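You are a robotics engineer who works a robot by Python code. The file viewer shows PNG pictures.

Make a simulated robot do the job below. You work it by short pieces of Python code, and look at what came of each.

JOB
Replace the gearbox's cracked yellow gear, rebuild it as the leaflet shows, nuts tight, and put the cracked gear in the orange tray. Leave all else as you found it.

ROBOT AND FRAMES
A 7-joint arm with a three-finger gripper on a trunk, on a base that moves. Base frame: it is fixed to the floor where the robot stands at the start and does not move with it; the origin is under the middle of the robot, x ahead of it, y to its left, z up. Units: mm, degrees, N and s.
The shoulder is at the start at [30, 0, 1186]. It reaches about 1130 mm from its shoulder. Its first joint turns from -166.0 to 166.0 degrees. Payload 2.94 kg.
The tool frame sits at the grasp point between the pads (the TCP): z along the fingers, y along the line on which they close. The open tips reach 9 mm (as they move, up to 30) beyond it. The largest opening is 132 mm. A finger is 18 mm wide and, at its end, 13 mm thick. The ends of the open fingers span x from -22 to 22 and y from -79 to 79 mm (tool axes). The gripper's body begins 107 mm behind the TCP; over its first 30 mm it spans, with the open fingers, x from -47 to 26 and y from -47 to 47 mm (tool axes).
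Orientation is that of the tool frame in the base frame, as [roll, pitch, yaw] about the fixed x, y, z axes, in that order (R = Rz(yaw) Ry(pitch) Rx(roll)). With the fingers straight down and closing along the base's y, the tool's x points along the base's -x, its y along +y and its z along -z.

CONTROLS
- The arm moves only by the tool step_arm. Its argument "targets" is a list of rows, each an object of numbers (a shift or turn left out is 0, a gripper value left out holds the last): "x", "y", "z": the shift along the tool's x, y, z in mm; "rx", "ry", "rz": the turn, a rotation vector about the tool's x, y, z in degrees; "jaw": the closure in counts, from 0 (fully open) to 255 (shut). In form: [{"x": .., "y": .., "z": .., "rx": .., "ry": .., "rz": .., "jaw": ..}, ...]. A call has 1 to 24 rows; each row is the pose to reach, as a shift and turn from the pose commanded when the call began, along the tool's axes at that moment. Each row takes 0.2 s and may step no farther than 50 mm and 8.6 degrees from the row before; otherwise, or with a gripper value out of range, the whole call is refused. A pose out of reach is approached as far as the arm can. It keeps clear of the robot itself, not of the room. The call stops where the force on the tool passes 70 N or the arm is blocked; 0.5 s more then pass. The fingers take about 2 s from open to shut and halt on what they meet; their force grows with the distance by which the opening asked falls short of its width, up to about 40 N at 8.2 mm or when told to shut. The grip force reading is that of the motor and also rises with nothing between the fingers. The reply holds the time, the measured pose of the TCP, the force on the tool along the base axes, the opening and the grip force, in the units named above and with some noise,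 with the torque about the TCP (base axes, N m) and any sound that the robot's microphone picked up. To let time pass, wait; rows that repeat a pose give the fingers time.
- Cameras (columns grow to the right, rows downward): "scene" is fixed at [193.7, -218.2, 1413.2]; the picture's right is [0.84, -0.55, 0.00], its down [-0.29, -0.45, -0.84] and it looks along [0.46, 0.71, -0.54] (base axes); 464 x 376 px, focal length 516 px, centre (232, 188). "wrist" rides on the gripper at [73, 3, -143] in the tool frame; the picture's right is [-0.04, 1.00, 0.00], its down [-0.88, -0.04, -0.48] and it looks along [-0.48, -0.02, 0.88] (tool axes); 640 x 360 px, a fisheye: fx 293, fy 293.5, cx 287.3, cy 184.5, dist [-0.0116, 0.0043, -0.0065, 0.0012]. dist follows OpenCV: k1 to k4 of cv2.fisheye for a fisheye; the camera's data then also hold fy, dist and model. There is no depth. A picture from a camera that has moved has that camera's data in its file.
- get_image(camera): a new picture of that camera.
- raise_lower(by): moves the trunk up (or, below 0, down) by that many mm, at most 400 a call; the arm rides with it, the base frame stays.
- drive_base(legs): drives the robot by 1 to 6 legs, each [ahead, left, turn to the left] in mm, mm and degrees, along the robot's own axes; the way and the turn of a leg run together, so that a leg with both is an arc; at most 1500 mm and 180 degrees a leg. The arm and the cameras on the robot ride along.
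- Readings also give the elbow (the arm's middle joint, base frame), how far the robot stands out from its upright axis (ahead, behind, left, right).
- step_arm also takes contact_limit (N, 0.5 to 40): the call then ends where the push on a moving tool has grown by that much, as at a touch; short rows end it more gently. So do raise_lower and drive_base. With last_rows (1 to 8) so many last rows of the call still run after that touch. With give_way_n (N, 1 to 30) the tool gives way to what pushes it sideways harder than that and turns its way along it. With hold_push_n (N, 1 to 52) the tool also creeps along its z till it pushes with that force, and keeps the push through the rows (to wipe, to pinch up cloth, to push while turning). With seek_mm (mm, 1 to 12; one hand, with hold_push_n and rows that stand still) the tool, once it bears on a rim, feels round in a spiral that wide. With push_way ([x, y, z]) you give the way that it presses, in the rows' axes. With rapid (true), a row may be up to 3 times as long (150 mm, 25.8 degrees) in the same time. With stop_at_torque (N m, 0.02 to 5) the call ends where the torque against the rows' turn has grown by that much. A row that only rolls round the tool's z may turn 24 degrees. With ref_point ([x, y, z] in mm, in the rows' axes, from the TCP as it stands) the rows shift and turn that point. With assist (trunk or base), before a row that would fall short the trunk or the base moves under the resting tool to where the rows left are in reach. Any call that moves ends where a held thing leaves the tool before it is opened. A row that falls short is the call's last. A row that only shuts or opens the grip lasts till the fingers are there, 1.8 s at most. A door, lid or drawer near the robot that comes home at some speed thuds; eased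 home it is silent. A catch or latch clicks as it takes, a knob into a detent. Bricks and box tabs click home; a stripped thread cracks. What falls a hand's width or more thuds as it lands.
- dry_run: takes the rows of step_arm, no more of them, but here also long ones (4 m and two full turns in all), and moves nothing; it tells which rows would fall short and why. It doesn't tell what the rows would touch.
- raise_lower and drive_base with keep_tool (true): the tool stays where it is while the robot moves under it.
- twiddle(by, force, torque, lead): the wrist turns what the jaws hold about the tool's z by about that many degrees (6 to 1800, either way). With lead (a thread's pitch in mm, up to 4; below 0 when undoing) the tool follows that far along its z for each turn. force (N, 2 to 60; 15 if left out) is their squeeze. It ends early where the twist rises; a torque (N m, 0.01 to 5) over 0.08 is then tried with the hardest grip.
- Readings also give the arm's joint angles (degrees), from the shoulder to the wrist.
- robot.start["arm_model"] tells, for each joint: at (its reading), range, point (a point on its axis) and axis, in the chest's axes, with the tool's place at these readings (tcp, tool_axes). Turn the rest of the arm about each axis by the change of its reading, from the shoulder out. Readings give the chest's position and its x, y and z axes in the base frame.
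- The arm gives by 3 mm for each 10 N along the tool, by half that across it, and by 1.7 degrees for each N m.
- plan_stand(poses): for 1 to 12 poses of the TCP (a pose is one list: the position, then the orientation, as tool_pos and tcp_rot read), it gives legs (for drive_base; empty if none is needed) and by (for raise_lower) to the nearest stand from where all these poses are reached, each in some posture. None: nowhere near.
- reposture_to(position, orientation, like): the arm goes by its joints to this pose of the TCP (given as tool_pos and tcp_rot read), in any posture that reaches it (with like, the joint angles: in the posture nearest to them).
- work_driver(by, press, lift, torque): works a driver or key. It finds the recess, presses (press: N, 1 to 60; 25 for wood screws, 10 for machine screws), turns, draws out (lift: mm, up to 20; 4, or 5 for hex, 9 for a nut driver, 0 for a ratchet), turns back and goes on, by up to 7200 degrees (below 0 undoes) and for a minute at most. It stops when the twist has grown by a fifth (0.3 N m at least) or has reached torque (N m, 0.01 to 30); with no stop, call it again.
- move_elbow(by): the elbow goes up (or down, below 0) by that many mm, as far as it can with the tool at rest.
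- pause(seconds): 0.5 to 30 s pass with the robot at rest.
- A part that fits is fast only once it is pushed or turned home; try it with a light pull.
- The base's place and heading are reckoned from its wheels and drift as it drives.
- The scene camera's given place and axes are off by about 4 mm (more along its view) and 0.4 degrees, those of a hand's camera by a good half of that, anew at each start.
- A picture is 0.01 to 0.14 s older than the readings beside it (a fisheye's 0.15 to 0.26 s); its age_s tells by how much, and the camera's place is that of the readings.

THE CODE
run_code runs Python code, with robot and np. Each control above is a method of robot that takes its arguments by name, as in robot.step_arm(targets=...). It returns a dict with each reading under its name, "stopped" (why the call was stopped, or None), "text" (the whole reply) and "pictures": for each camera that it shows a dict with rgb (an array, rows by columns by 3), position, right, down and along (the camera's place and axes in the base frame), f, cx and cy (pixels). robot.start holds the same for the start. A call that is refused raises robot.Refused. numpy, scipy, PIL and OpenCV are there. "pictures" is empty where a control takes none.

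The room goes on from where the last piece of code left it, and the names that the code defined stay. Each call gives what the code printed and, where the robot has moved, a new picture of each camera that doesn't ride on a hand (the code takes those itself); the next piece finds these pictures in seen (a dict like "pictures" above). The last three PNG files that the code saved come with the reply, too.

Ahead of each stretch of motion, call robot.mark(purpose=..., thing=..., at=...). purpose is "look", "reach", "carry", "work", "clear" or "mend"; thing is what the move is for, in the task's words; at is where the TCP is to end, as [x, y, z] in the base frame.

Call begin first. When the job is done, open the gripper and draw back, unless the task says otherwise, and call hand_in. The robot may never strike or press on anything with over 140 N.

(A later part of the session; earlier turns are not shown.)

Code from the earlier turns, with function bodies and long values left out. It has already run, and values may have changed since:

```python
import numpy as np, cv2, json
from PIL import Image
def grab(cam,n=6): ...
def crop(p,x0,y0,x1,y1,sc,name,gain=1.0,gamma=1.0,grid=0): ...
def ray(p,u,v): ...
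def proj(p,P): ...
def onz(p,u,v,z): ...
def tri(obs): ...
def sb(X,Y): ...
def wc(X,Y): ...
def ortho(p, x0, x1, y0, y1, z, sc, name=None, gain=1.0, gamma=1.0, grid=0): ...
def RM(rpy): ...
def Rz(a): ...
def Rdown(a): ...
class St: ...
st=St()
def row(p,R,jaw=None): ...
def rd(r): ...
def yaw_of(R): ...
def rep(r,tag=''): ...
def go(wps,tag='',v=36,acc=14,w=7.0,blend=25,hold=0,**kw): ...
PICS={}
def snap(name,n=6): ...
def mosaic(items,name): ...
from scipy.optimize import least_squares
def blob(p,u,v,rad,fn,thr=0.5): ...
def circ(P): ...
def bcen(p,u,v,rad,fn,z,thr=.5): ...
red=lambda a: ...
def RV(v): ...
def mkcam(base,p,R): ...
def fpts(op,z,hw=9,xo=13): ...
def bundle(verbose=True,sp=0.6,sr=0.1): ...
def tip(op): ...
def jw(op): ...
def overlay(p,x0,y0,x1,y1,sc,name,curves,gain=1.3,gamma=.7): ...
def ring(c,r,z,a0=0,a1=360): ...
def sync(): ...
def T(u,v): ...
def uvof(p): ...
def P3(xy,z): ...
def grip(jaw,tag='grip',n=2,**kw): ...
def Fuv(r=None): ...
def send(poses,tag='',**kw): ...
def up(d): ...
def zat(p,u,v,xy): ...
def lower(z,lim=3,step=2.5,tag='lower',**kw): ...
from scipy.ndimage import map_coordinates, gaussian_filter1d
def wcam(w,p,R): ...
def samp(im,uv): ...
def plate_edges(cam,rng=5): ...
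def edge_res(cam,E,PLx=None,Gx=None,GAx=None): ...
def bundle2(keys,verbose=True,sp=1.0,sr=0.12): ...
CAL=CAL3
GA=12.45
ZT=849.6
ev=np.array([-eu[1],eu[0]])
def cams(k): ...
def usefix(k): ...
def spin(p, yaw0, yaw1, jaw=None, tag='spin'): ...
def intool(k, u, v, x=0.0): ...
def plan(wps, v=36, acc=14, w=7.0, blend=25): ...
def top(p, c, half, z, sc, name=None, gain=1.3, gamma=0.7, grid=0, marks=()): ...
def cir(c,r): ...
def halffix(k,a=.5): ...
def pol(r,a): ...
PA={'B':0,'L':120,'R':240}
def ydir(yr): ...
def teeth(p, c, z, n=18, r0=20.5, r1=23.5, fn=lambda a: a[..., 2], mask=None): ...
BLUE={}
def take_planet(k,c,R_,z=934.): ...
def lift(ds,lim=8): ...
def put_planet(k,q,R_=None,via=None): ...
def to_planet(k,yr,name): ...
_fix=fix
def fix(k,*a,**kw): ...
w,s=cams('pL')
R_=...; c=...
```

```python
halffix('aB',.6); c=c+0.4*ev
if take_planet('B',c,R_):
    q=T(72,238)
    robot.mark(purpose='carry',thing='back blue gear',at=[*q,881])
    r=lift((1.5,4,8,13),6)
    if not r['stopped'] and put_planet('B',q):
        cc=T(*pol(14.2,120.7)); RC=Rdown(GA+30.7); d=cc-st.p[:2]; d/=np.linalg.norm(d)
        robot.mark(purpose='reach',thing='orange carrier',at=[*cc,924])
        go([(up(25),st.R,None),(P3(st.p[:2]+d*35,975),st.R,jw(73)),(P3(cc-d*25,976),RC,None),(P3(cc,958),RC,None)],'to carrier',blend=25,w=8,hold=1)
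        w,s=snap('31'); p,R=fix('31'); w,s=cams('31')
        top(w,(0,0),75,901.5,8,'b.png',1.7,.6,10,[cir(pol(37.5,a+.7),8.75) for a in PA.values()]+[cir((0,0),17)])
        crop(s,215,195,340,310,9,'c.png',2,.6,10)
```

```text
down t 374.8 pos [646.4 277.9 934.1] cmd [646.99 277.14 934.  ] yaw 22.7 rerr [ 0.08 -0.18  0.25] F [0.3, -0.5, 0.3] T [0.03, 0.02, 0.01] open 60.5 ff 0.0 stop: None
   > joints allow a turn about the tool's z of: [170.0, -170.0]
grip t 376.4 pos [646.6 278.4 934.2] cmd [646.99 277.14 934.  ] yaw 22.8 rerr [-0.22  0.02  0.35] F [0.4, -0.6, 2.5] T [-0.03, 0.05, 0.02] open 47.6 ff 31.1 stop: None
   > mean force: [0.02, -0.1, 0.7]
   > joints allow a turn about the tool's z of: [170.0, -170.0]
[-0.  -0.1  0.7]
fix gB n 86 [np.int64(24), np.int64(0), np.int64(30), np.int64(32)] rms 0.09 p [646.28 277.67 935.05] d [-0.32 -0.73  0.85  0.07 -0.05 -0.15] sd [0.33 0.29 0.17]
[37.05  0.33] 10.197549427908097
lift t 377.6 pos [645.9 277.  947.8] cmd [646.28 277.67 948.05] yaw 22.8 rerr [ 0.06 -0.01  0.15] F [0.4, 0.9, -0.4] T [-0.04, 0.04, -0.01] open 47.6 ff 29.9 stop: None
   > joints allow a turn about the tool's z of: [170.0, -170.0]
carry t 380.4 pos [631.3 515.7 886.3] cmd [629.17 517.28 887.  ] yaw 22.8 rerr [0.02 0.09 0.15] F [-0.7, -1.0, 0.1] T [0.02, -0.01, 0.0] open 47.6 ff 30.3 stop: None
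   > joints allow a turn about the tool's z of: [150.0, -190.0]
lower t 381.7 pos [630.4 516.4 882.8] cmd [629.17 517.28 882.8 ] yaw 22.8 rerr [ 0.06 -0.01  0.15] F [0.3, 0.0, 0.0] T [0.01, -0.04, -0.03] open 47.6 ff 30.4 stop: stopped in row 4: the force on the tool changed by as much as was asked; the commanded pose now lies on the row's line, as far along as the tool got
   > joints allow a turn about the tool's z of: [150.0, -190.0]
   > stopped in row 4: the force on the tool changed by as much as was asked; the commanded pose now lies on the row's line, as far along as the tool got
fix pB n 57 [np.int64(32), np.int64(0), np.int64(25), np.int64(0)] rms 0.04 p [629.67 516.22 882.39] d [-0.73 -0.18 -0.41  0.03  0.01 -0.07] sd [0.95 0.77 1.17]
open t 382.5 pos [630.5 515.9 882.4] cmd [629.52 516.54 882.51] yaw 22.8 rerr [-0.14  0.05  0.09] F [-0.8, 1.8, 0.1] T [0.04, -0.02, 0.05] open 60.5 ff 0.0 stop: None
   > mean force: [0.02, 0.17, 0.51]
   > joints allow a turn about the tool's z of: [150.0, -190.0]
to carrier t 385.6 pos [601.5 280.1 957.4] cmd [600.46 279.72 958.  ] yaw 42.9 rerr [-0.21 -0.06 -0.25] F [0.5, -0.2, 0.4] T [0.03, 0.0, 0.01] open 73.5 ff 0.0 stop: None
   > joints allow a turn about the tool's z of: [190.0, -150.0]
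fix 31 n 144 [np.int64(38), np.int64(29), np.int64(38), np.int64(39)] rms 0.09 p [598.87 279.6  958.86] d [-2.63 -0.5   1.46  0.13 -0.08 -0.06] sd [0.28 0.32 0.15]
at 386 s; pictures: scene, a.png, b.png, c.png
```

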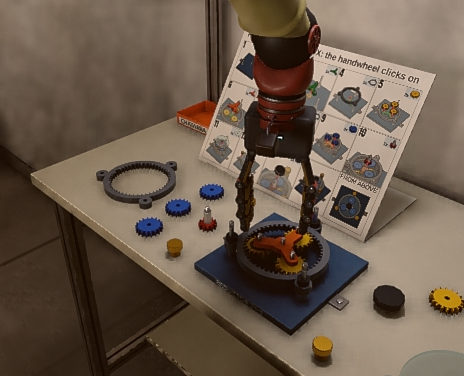

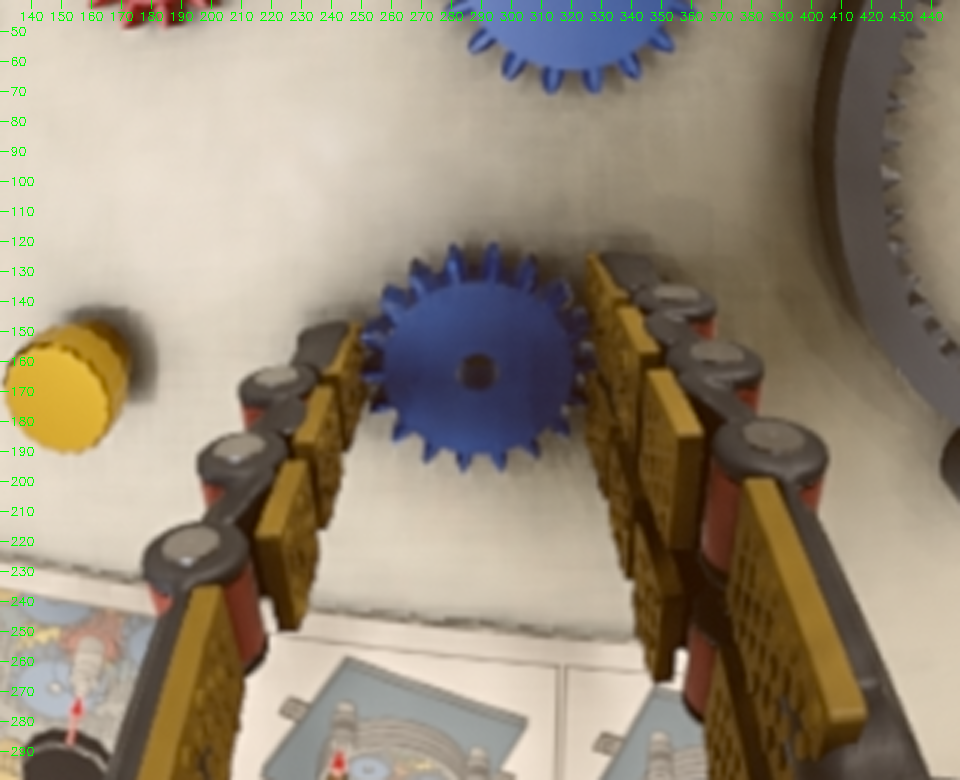

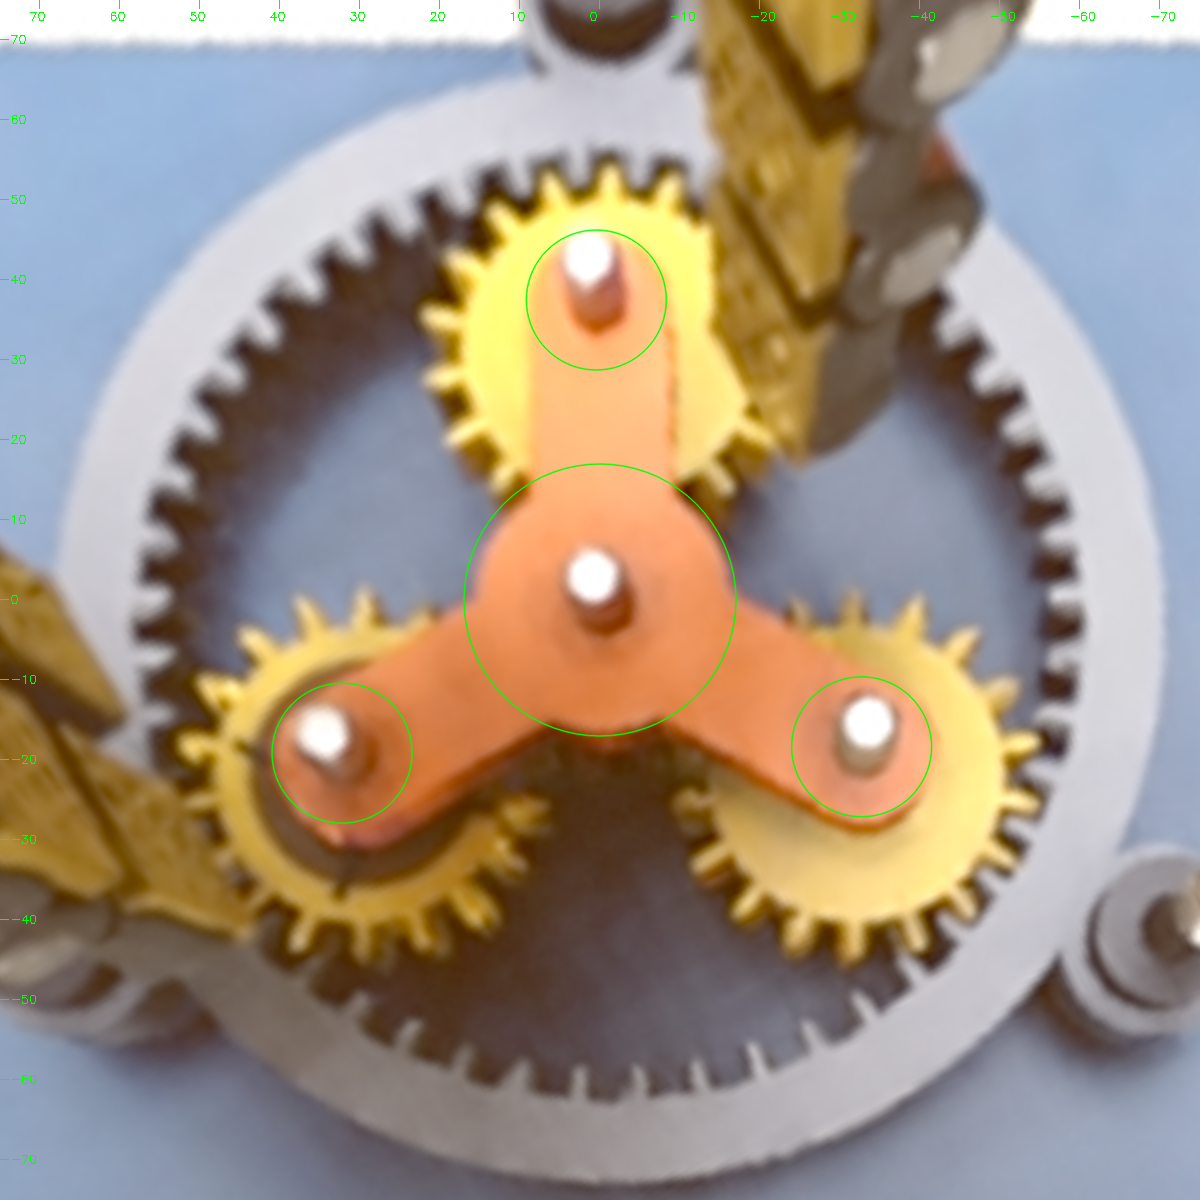

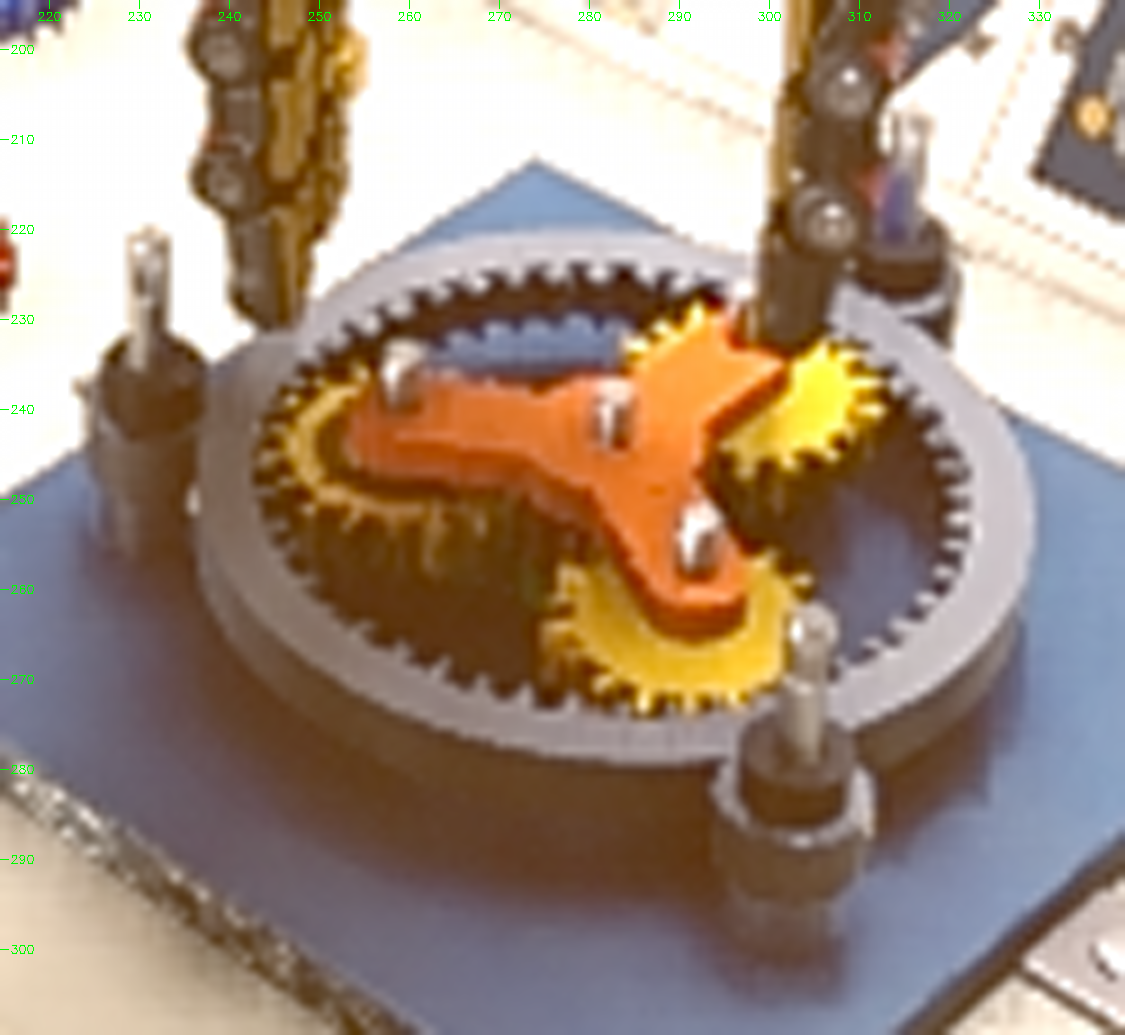

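```python
halffix('31',.8)
cc=T(*pol(14.7,120.7))
go([(P3(cc,922.6),RC)],'down',v=12,acc=8,hold=1)
w,s=snap('32a'); p,R=fix('32a'); print(uvof(p)-uvof(cc),yaw_of(R)-GA)
if abs(p[2]-922.4)<1.3 and np.linalg.norm(p[:2]-cc)<1.8:
    r=grip(jw(53),n=3); print(Fuv())
w,s=snap('32'); p,R=fix('32'); w,s=cams('32'); print(uvof(p),yaw_of(R)-GA)
crop(w,190,60,390,240,6,'a.png',1.7,.6,10)
crop(s,215,195,340,310,9,'c.png',2,.6,10)
```

```text
down t 386.9 pos [600.7 279.8 922.4] cmd [600.12 280.08 922.6 ] yaw 42.9 rerr [-0.21 -0.06 -0.25] F [-0.1, -0.2, 0.1] T [0.02, -0.03, -0.02] open 73.5 ff 0.1 stop: None
   > joints allow a turn about the tool's z of: [190.0, -150.0]
fix 32a n 135 [np.int64(39), np.int64(26), np.int64(37), np.int64(33)] rms 0.09 p [600.03 280.39 923.94] d [-0.67  0.59  1.54  0.01 -0.14 -0.15] sd [0.23 0.21 0.13]
[-0.02  0.32] 30.296116490441054
fix 32 n 134 [np.int64(39), np.int64(25), np.int64(37), np.int64(33)] rms 0.09 p [600.04 280.39 923.94] d [-0.66  0.59  1.54  0.01 -0.13 -0.16] sd [0.24 0.21 0.13]
[-7.52 12.96] 30.294888130962637
at 387 s; pictures: scene, a.png, c.png
```

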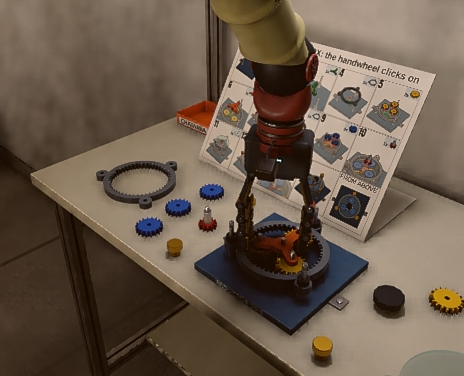

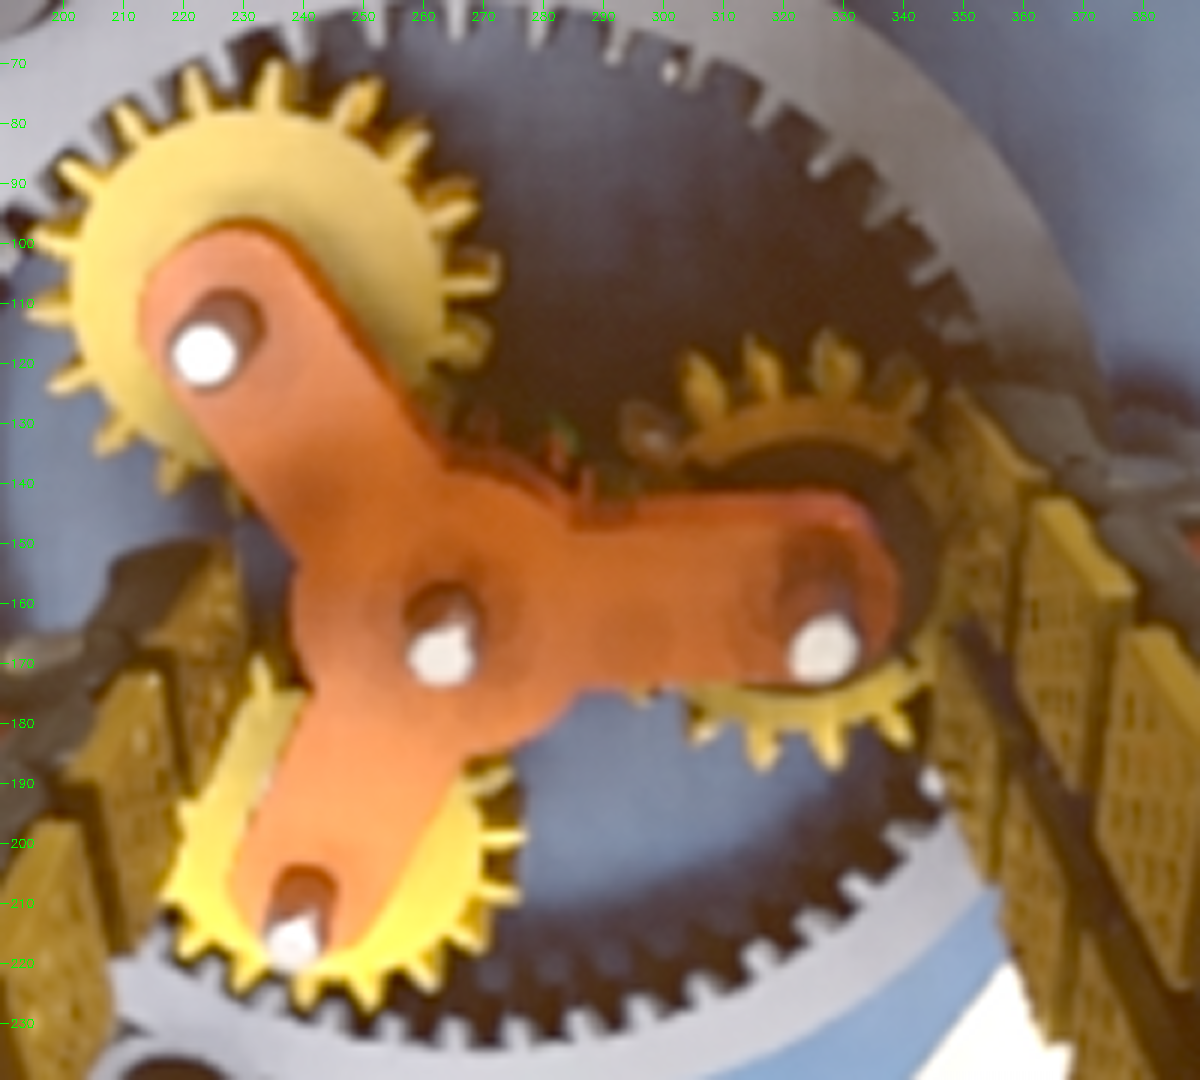

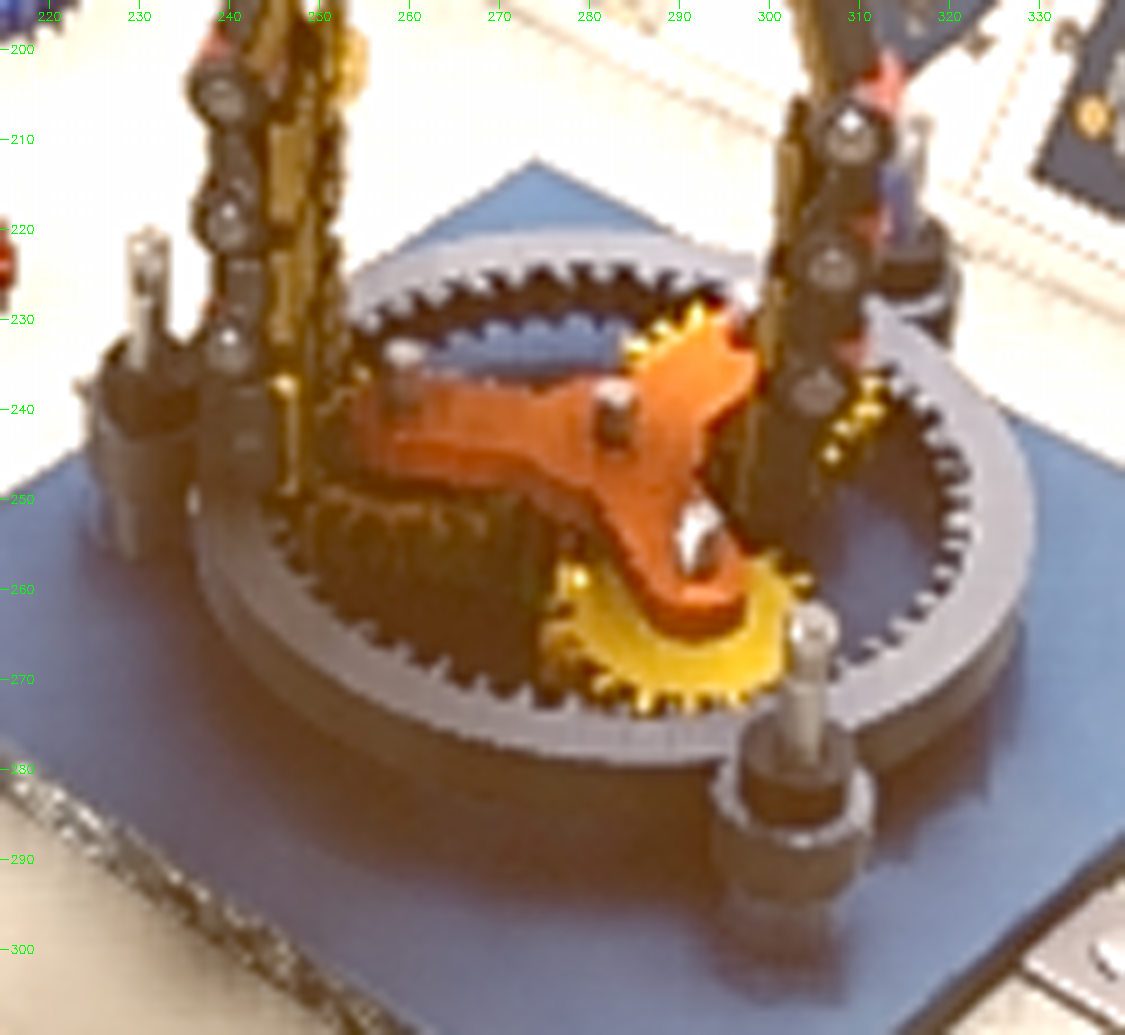

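```python
usefix('32')
p1=P3(st.p,922.3)
r=send([(p1,st.R,None),(p1,st.R,jw(54)),(p1,st.R,jw(54)),(p1,st.R,jw(54))],'grip'); print(Fuv())
w,s=snap('33'); p,R=fix('33'); w,s=cams('33'); print(uvof(p),yaw_of(R)-GA)
crop(w,190,60,390,240,5,'a.png',1.7,.6,10)
if 58<r['opening']<64 and np.abs(Fuv()).max()<5:
    usefix('33'); CAR=dict(grip=(st.p.copy(),st.R.copy()))
    robot.mark(purpose='carry',thing='orange carrier',at=[*T(150,-125),893])
    r=lift((1.5,4,8,12,16,21,26,31,36,41,45,47,47.5),6)
    w,s=snap('34'); p,R=fix('34'); w,s=cams('34')
    crop(w,190,60,390,240,5,'b.png',1.7,.6,10)
    crop(s,215,175,340,310,9,'c.png',2,.6,10)
```

```text
grip t 388.3 pos [600.4 280.  922.2] cmd [600.04 280.39 922.3 ] yaw 43.4 rerr [0.27 0.27 0.66] F [-1.0, 1.3, 4.1] T [-0.04, -0.01, -0.03] open 61.8 ff 30.5 stop: None
   > mean force: [-1.7, 0.91, 4.14]
   > joints allow a turn about the tool's z of: [190.0, -150.0]
[-1.46  1.26  4.14]
fix 33 n 138 [np.int64(41), np.int64(28), np.int64(34), np.int64(35)] rms 0.08 p [600.34 280.64 922.27] d [-0.06  0.64  0.07  0.03 -0.07 -0.09] sd [0.2  0.2  0.12]
[-7.16 13.14] 30.85885102857217
lift t 391.1 pos [601.4 281.1 966.7] cmd [600.34 280.64 969.77] yaw 43.4 rerr [-0.02  0.21  0.09] F [0.0, 0.8, -1.3] T [-0.02, -0.01, -0.01] open 61.8 ff 29.9 stop: None
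   > joints allow a turn about the tool's z of: [190.0, -150.0]
fix 34 n 140 [np.int64(38), np.int64(29), np.int64(34), np.int64(39)] rms 0.08 p [600.46 280.5  966.69] d [-0.94 -0.6  -0.01  0.02 -0.11 -0.05] sd [0.31 0.29 0.16]
at 391 s; pictures: scene, a.png, b.png, c.png
```

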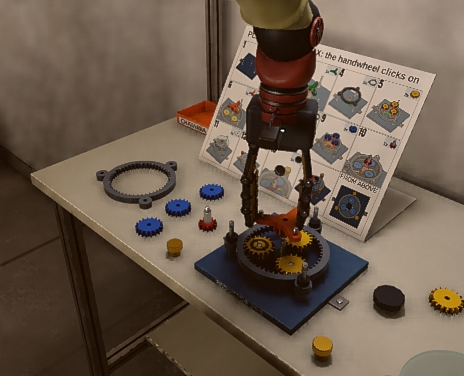

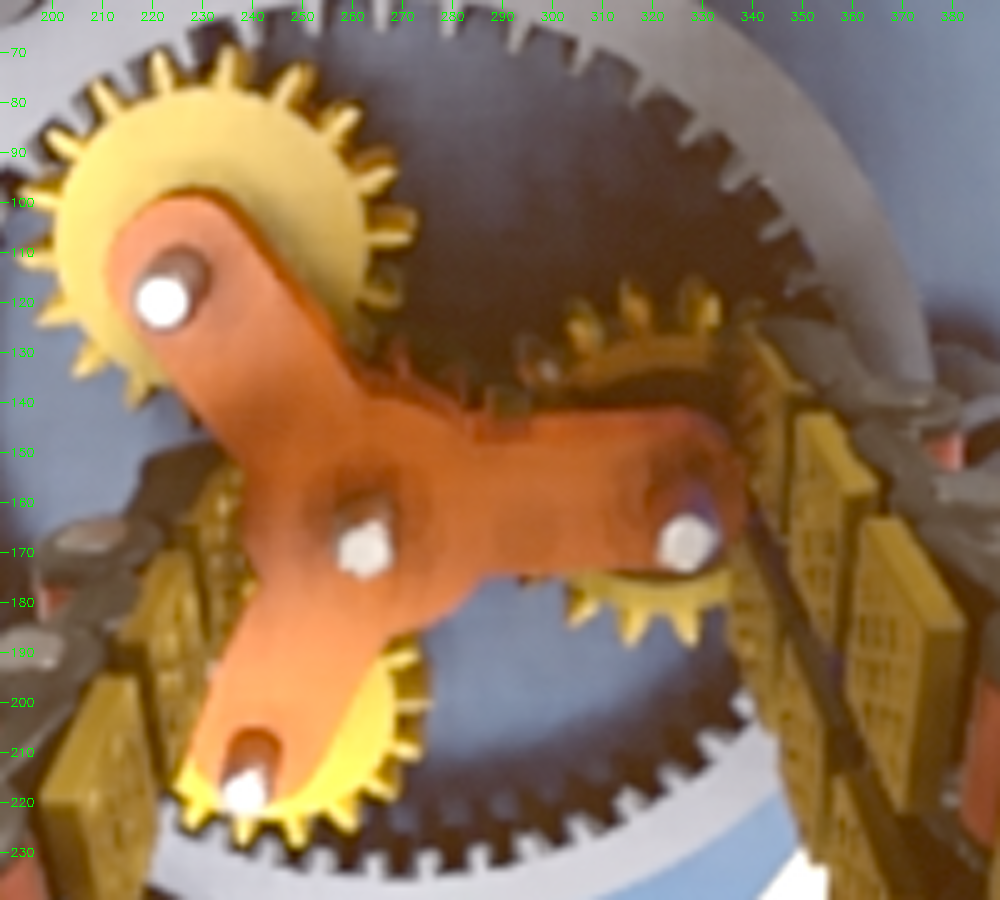

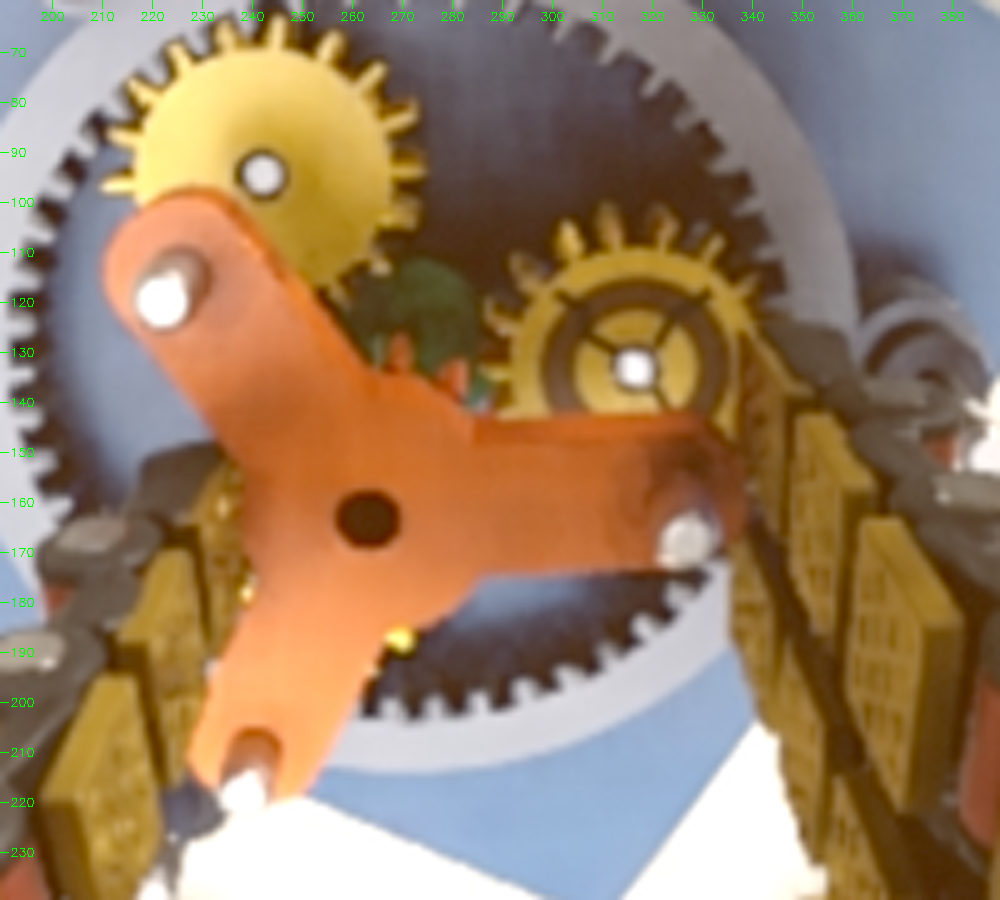

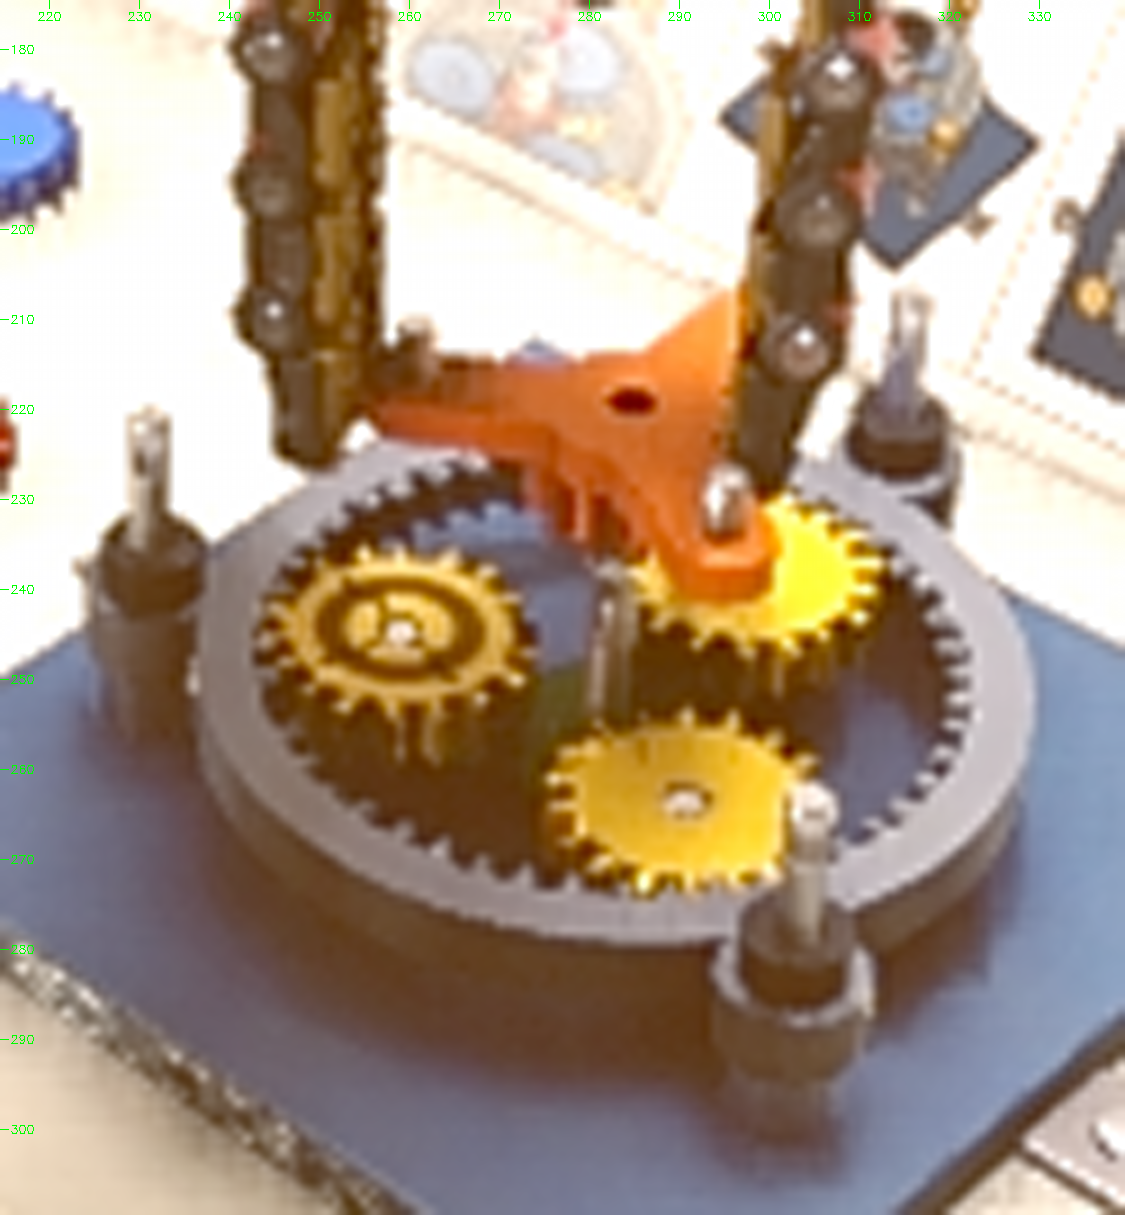

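```python
usefix('34'); w,s=cams('34')
for nm,a,b in [('pinR',(242,94.4),(290.7,263.7)),('pinL',(316.6,133.2),(259,244.7))]:
    X,e=tri([(w,*a),(s,*b)]); print(nm,uvof(X),X[2],e)
def fitcircle_z(views,c,r0,z0,sig,sign,arcs=None,rng=2.5):
    # fit radius and height of a circular edge seen in several views
    data=[]
    for vi,p in enumerate(views):
        im=sig(np.asarray(p['rgb'],float))
        for a in (arcs[vi] if arcs else np.arange(0,360,3.)):
            P=[P3(T(*(c+pol(r0,a))),z0),P3(T(*(c+pol(r0,a+1))),z0),P3(T(*(c+pol(r0+1,a))),z0)]; uv=proj(p,P); tt=uv[1]-uv[0]; n=np.array([-tt[1],tt[0]]); n/=np.linalg.norm(n)
            if n@(uv[2]-uv[0])<0:n=-n
            ds=np.arange(-rng-2,rng+2.01,.25); q=uv[0]+ds[:,None]*n; g=sign*gaussian_filter1d(map_coordinates(im,[q[:,1],q[:,0]],order=1),2,order=1); g[:8]=0;g[-8:]=0;k=np.argmax(g)
            if g[k]>1 and 8<k<len(ds)-9: data.append((vi,a,uv[0]+ds[k]*n,n))
    def f(x): return np.array([(proj(views[vi],P3(T(*(c+pol(x[0],a))),x[1]))[0]-uv)@n for vi,a,uv,n in data])
    so=least_squares(f,[r0,z0],loss='soft_l1',f_scale=.3); return so.x,len(data),np.median(np.abs(so.fun))
s28=cams('28')[1]; s21=cams('20')[1]
print('lower ring top',fitcircle_z([s28],np.zeros(2),73,891.5,lambda a:a[...,0],-1,[np.r_[140:222:2.,262:300:2.]]))
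print('upper ring top',fitcircle_z([s21],np.zeros(2),73,913.5,lambda a:a[...,0],-1,[np.r_[140:222:2.,262:300:2.]]))
for z in (890,892,894): pass
top(w,(0,0),75,892,8,'a.png',1.9,.6,10,[cir(pol(37.5,a),19.2) for a in PA.values()]+[cir((0,0),73),cir((0,0),62.5),cir((0,0),57.5)])
top(s,(0,0),80,892,7,'b.png',1.9,.6,10,[cir(pol(37.5,a),19.2) for a in PA.values()]+[cir((0,0),73),cir((0,0),62.5)])
```

```text
pinR [-19.04 -32.56] 889.4601749295551 [array([ 0. , -0.1]), array([-0., -0.])]
pinL [-18.81  32.29] 889.6328550092442 [array([-0.1, -0.1]), array([-0. , -0.1])]
lower ring top (array([ 73.64, 892.31]), 60, np.float64(0.13223751018561616))
upper ring top (array([ 73.87, 914.51]), 60, np.float64(0.15215055895969493))
at 391 s; pictures: a.png, b.png
```

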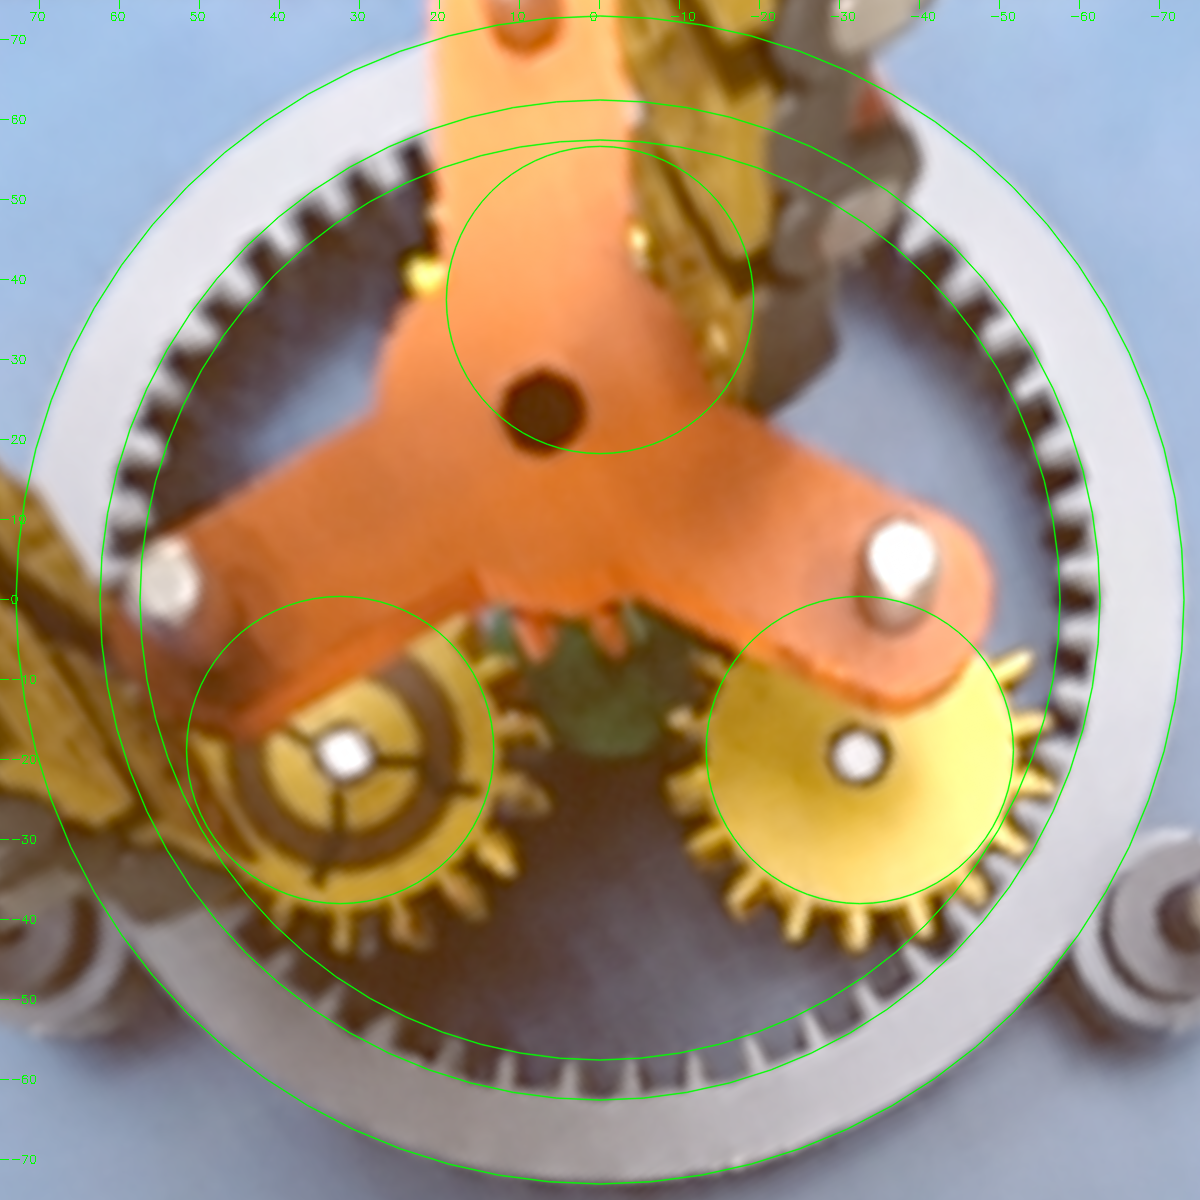

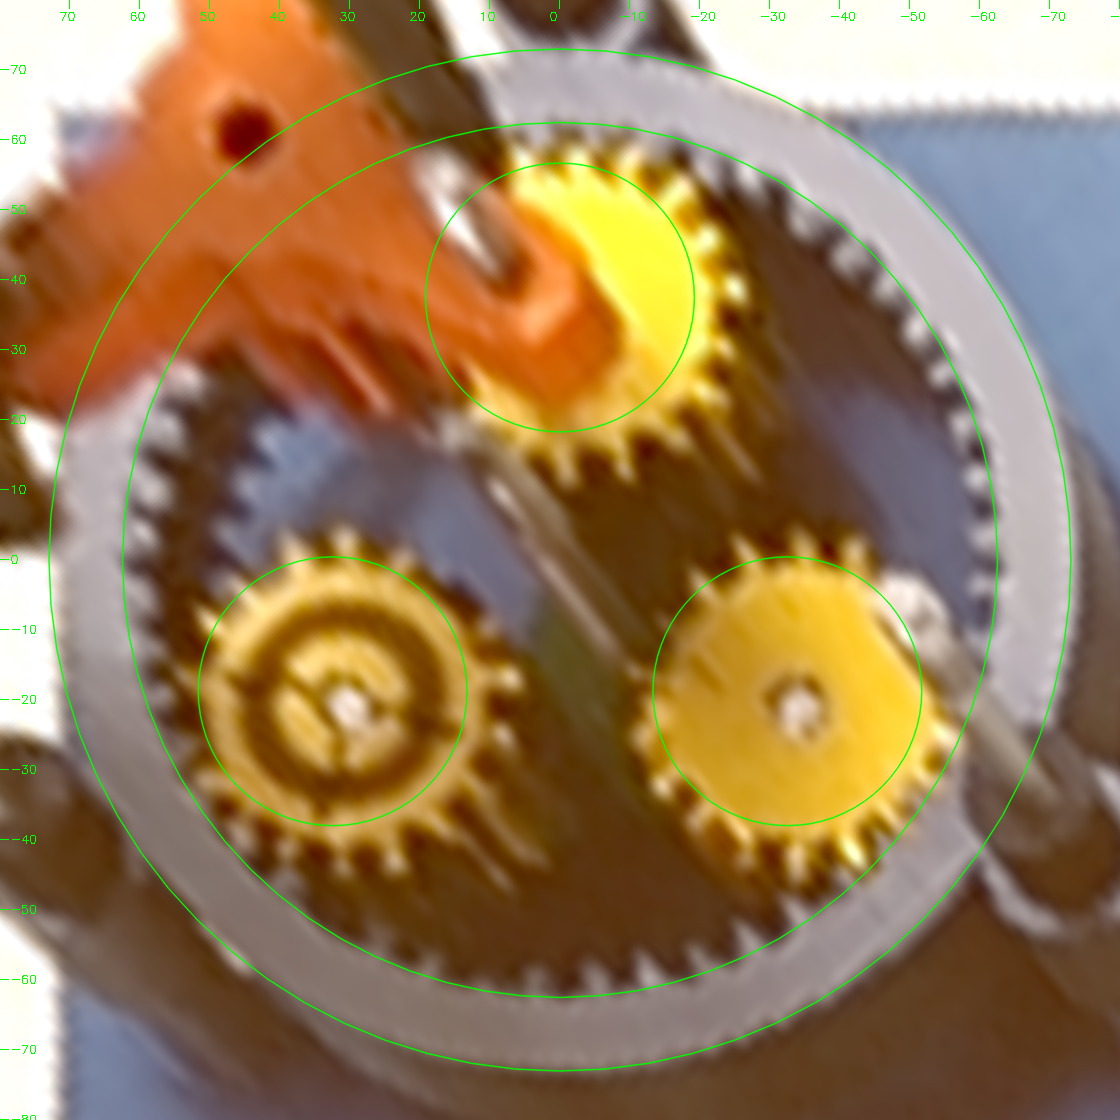

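```python
print('leaflet corners',uvof(onz(s28,364,242.5,ZT)),uvof(onz(s28,416.5,199,ZT)),'spare',uvof(CAL['L']['sp']))
CAR['off']=uvof(CAR['grip'][0])
q=T(*(np.array([168,-150])+CAR['off']))
print(robot.dry_run(targets=[row(P3(q,890),st.R)])['text'])
robot.mark(purpose='carry',thing='orange carrier',at=[*q,893])
d=q-st.p[:2]; d/=np.linalg.norm(d)
go([(P3(st.p,990),st.R),(P3(T(120,-120),988),st.R),(P3(q,945),st.R),(P3(q,899),st.R)],'carry',blend=25,v=32,acc=11)
r=lower(886,2.5,2.0)
w,s=snap('35'); fix('35'); w,s=cams('35')
crop(w,0,0,640,360,2,'a.png',1.1,.85)
crop(s,215,195,340,310,9,'c.png',2,.6,10)
```

```text
leaflet corners [150.36 -60.93] [338.8  -60.38] spare [ 111.05 -225.  ]
every row is in reach
carry t 394.1 pos [798.3 168.6 899.3] cmd [796.73 170.39 899.  ] yaw 43.4 rerr [-0.02  0.11  0.05] F [-0.9, -0.3, -0.9] T [-0.02, 0.02, -0.02] open 61.8 ff 30.3 stop: None
   > joints allow a turn about the tool's z of: [200.0, -140.0]
lower t 395.9 pos [797.8 168.9 892.2] cmd [796.73 170.39 892.2 ] yaw 43.4 rerr [-0.09  0.04  0.05] F [-0.3, -0.3, 0.8] T [0.0, -0.05, 0.01] open 61.8 ff 30.5 stop: stopped in row 7: the force on the tool changed by as much as was asked; the commanded pose now lies on the row's line, as far along as the tool got
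   > joints allow a turn about the tool's z of: [200.0, -140.0]
   > stopped in row 7: the force on the tool changed by as much as was asked; the commanded pose now lies on the row's line, as far along as the tool got
fix 35 n 94 [np.int64(57), np.int64(0), np.int64(13), np.int64(24)] rms 0.04 p [796.8  169.81 892.25] d [-1.    0.91  0.05 -0.01 -0.   -0.17] sd [0.16 0.34 0.77]
at 396 s; pictures: scene, a.png, c.png
```

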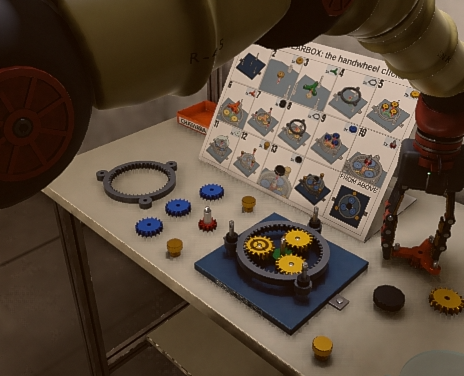

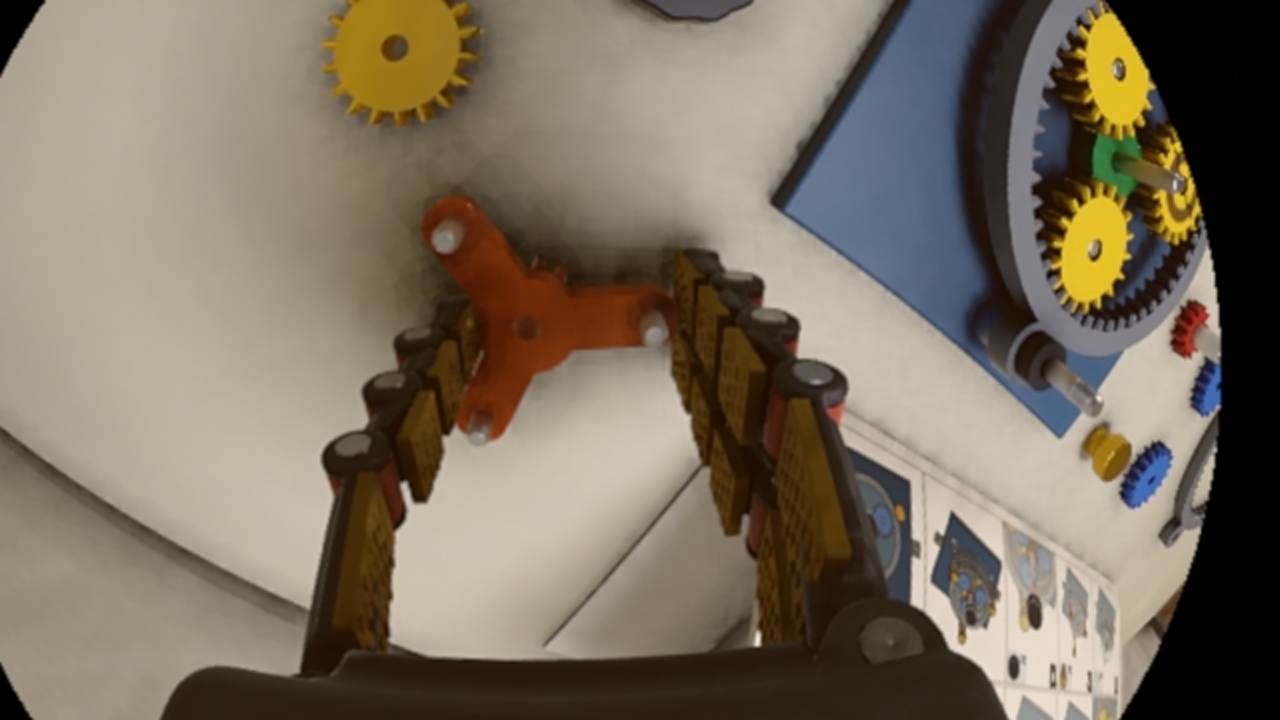

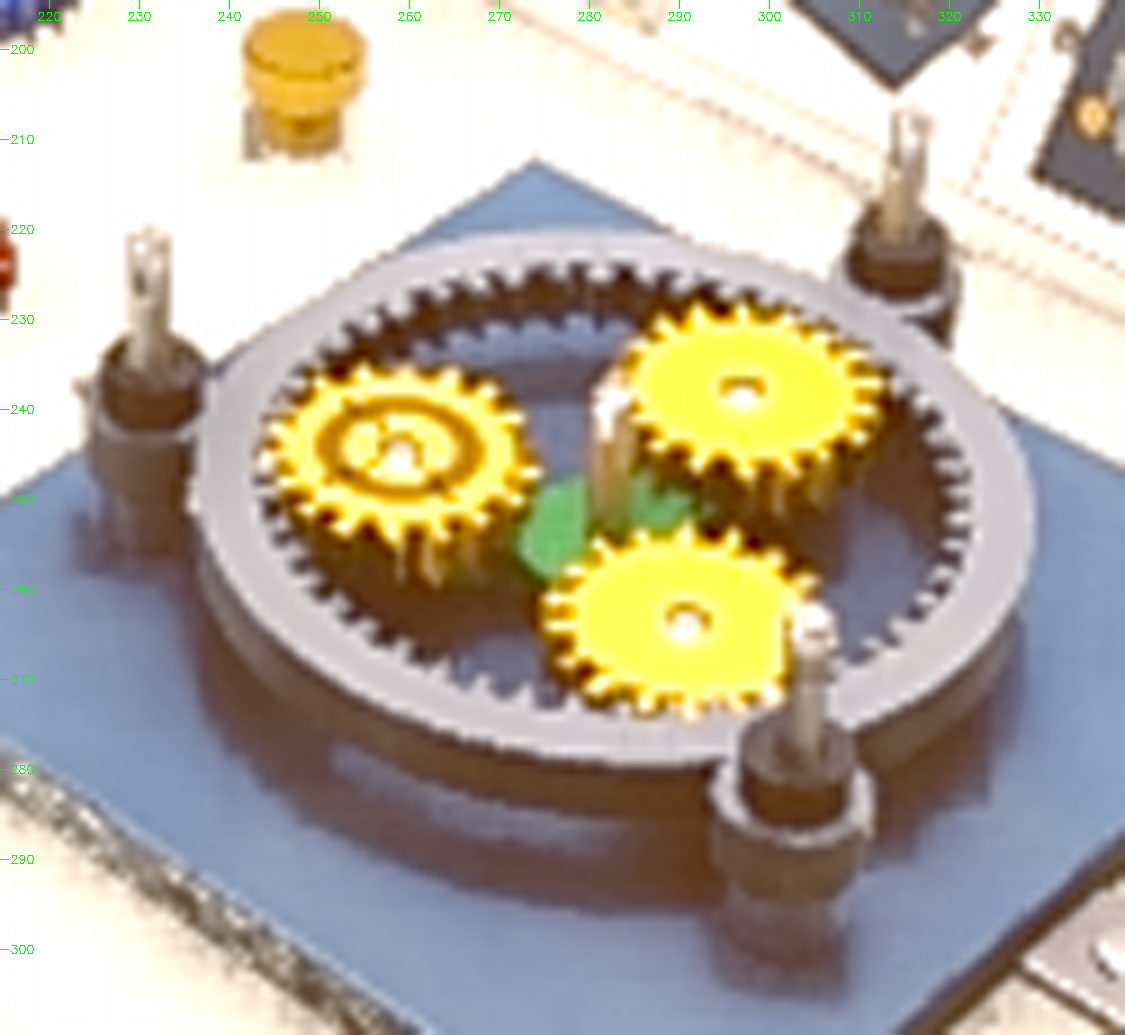

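```python
usefix('35'); CAR['put']=(st.p.copy(),st.R.copy())
def side(k,x,y0,y1,sc=12):
    w=PICS[k][0]; c=mkcam(w,CAL['Mp'],CAL['MR']); ys=y0+(np.arange(int((y1-y0)*sc))+.5)/sc; zs=-35+(np.arange(75*sc)+.5)/sc
    Z,Y=np.meshgrid(zs,ys,indexing='ij'); uv=proj(c,np.c_[np.full(Z.size,x),Y.ravel(),Z.ravel()]).astype(np.float32)
    im=(np.clip(w['rgb']/255*1.3,0,1)**.7*255).astype(np.float32); b=np.clip(cv2.remap(im,uv[:,0].reshape(Z.shape),uv[:,1].reshape(Z.shape),cv2.INTER_CUBIC),0,255).astype(np.uint8).copy()
    for z in range(-30,40,5):
        cv2.putText(b,str(z),(2,int((z+35)*sc)+4),0,.4,(0,255,0))
        for y in np.arange(np.ceil(y0/5)*5,y1,5): cv2.drawMarker(b,(int((y-y0)*sc),int((z+35)*sc)),(0,255,0),0,4)
    for y in np.arange(np.ceil(y0/5)*5,y1,5): cv2.putText(b,'%d'%y,(int((y-y0)*sc)-10,12),0,.4,(0,255,0))
    return b
Image.fromarray(np.hstack([side('pL',9,-55,-15),side('pL',21.8,15,55)])).save('a.png')
Image.fromarray(np.hstack([side('0',9,-95,-55),side('0',21.8,55,95)])).save('b.png')
w,s=cams('35'); top(w,(111,-225),32,860.6,14,'c.png',1,1,5,[cir((111,-225),24.3)])
```

```text
at 396 s; pictures: a.png, b.png, c.png
```

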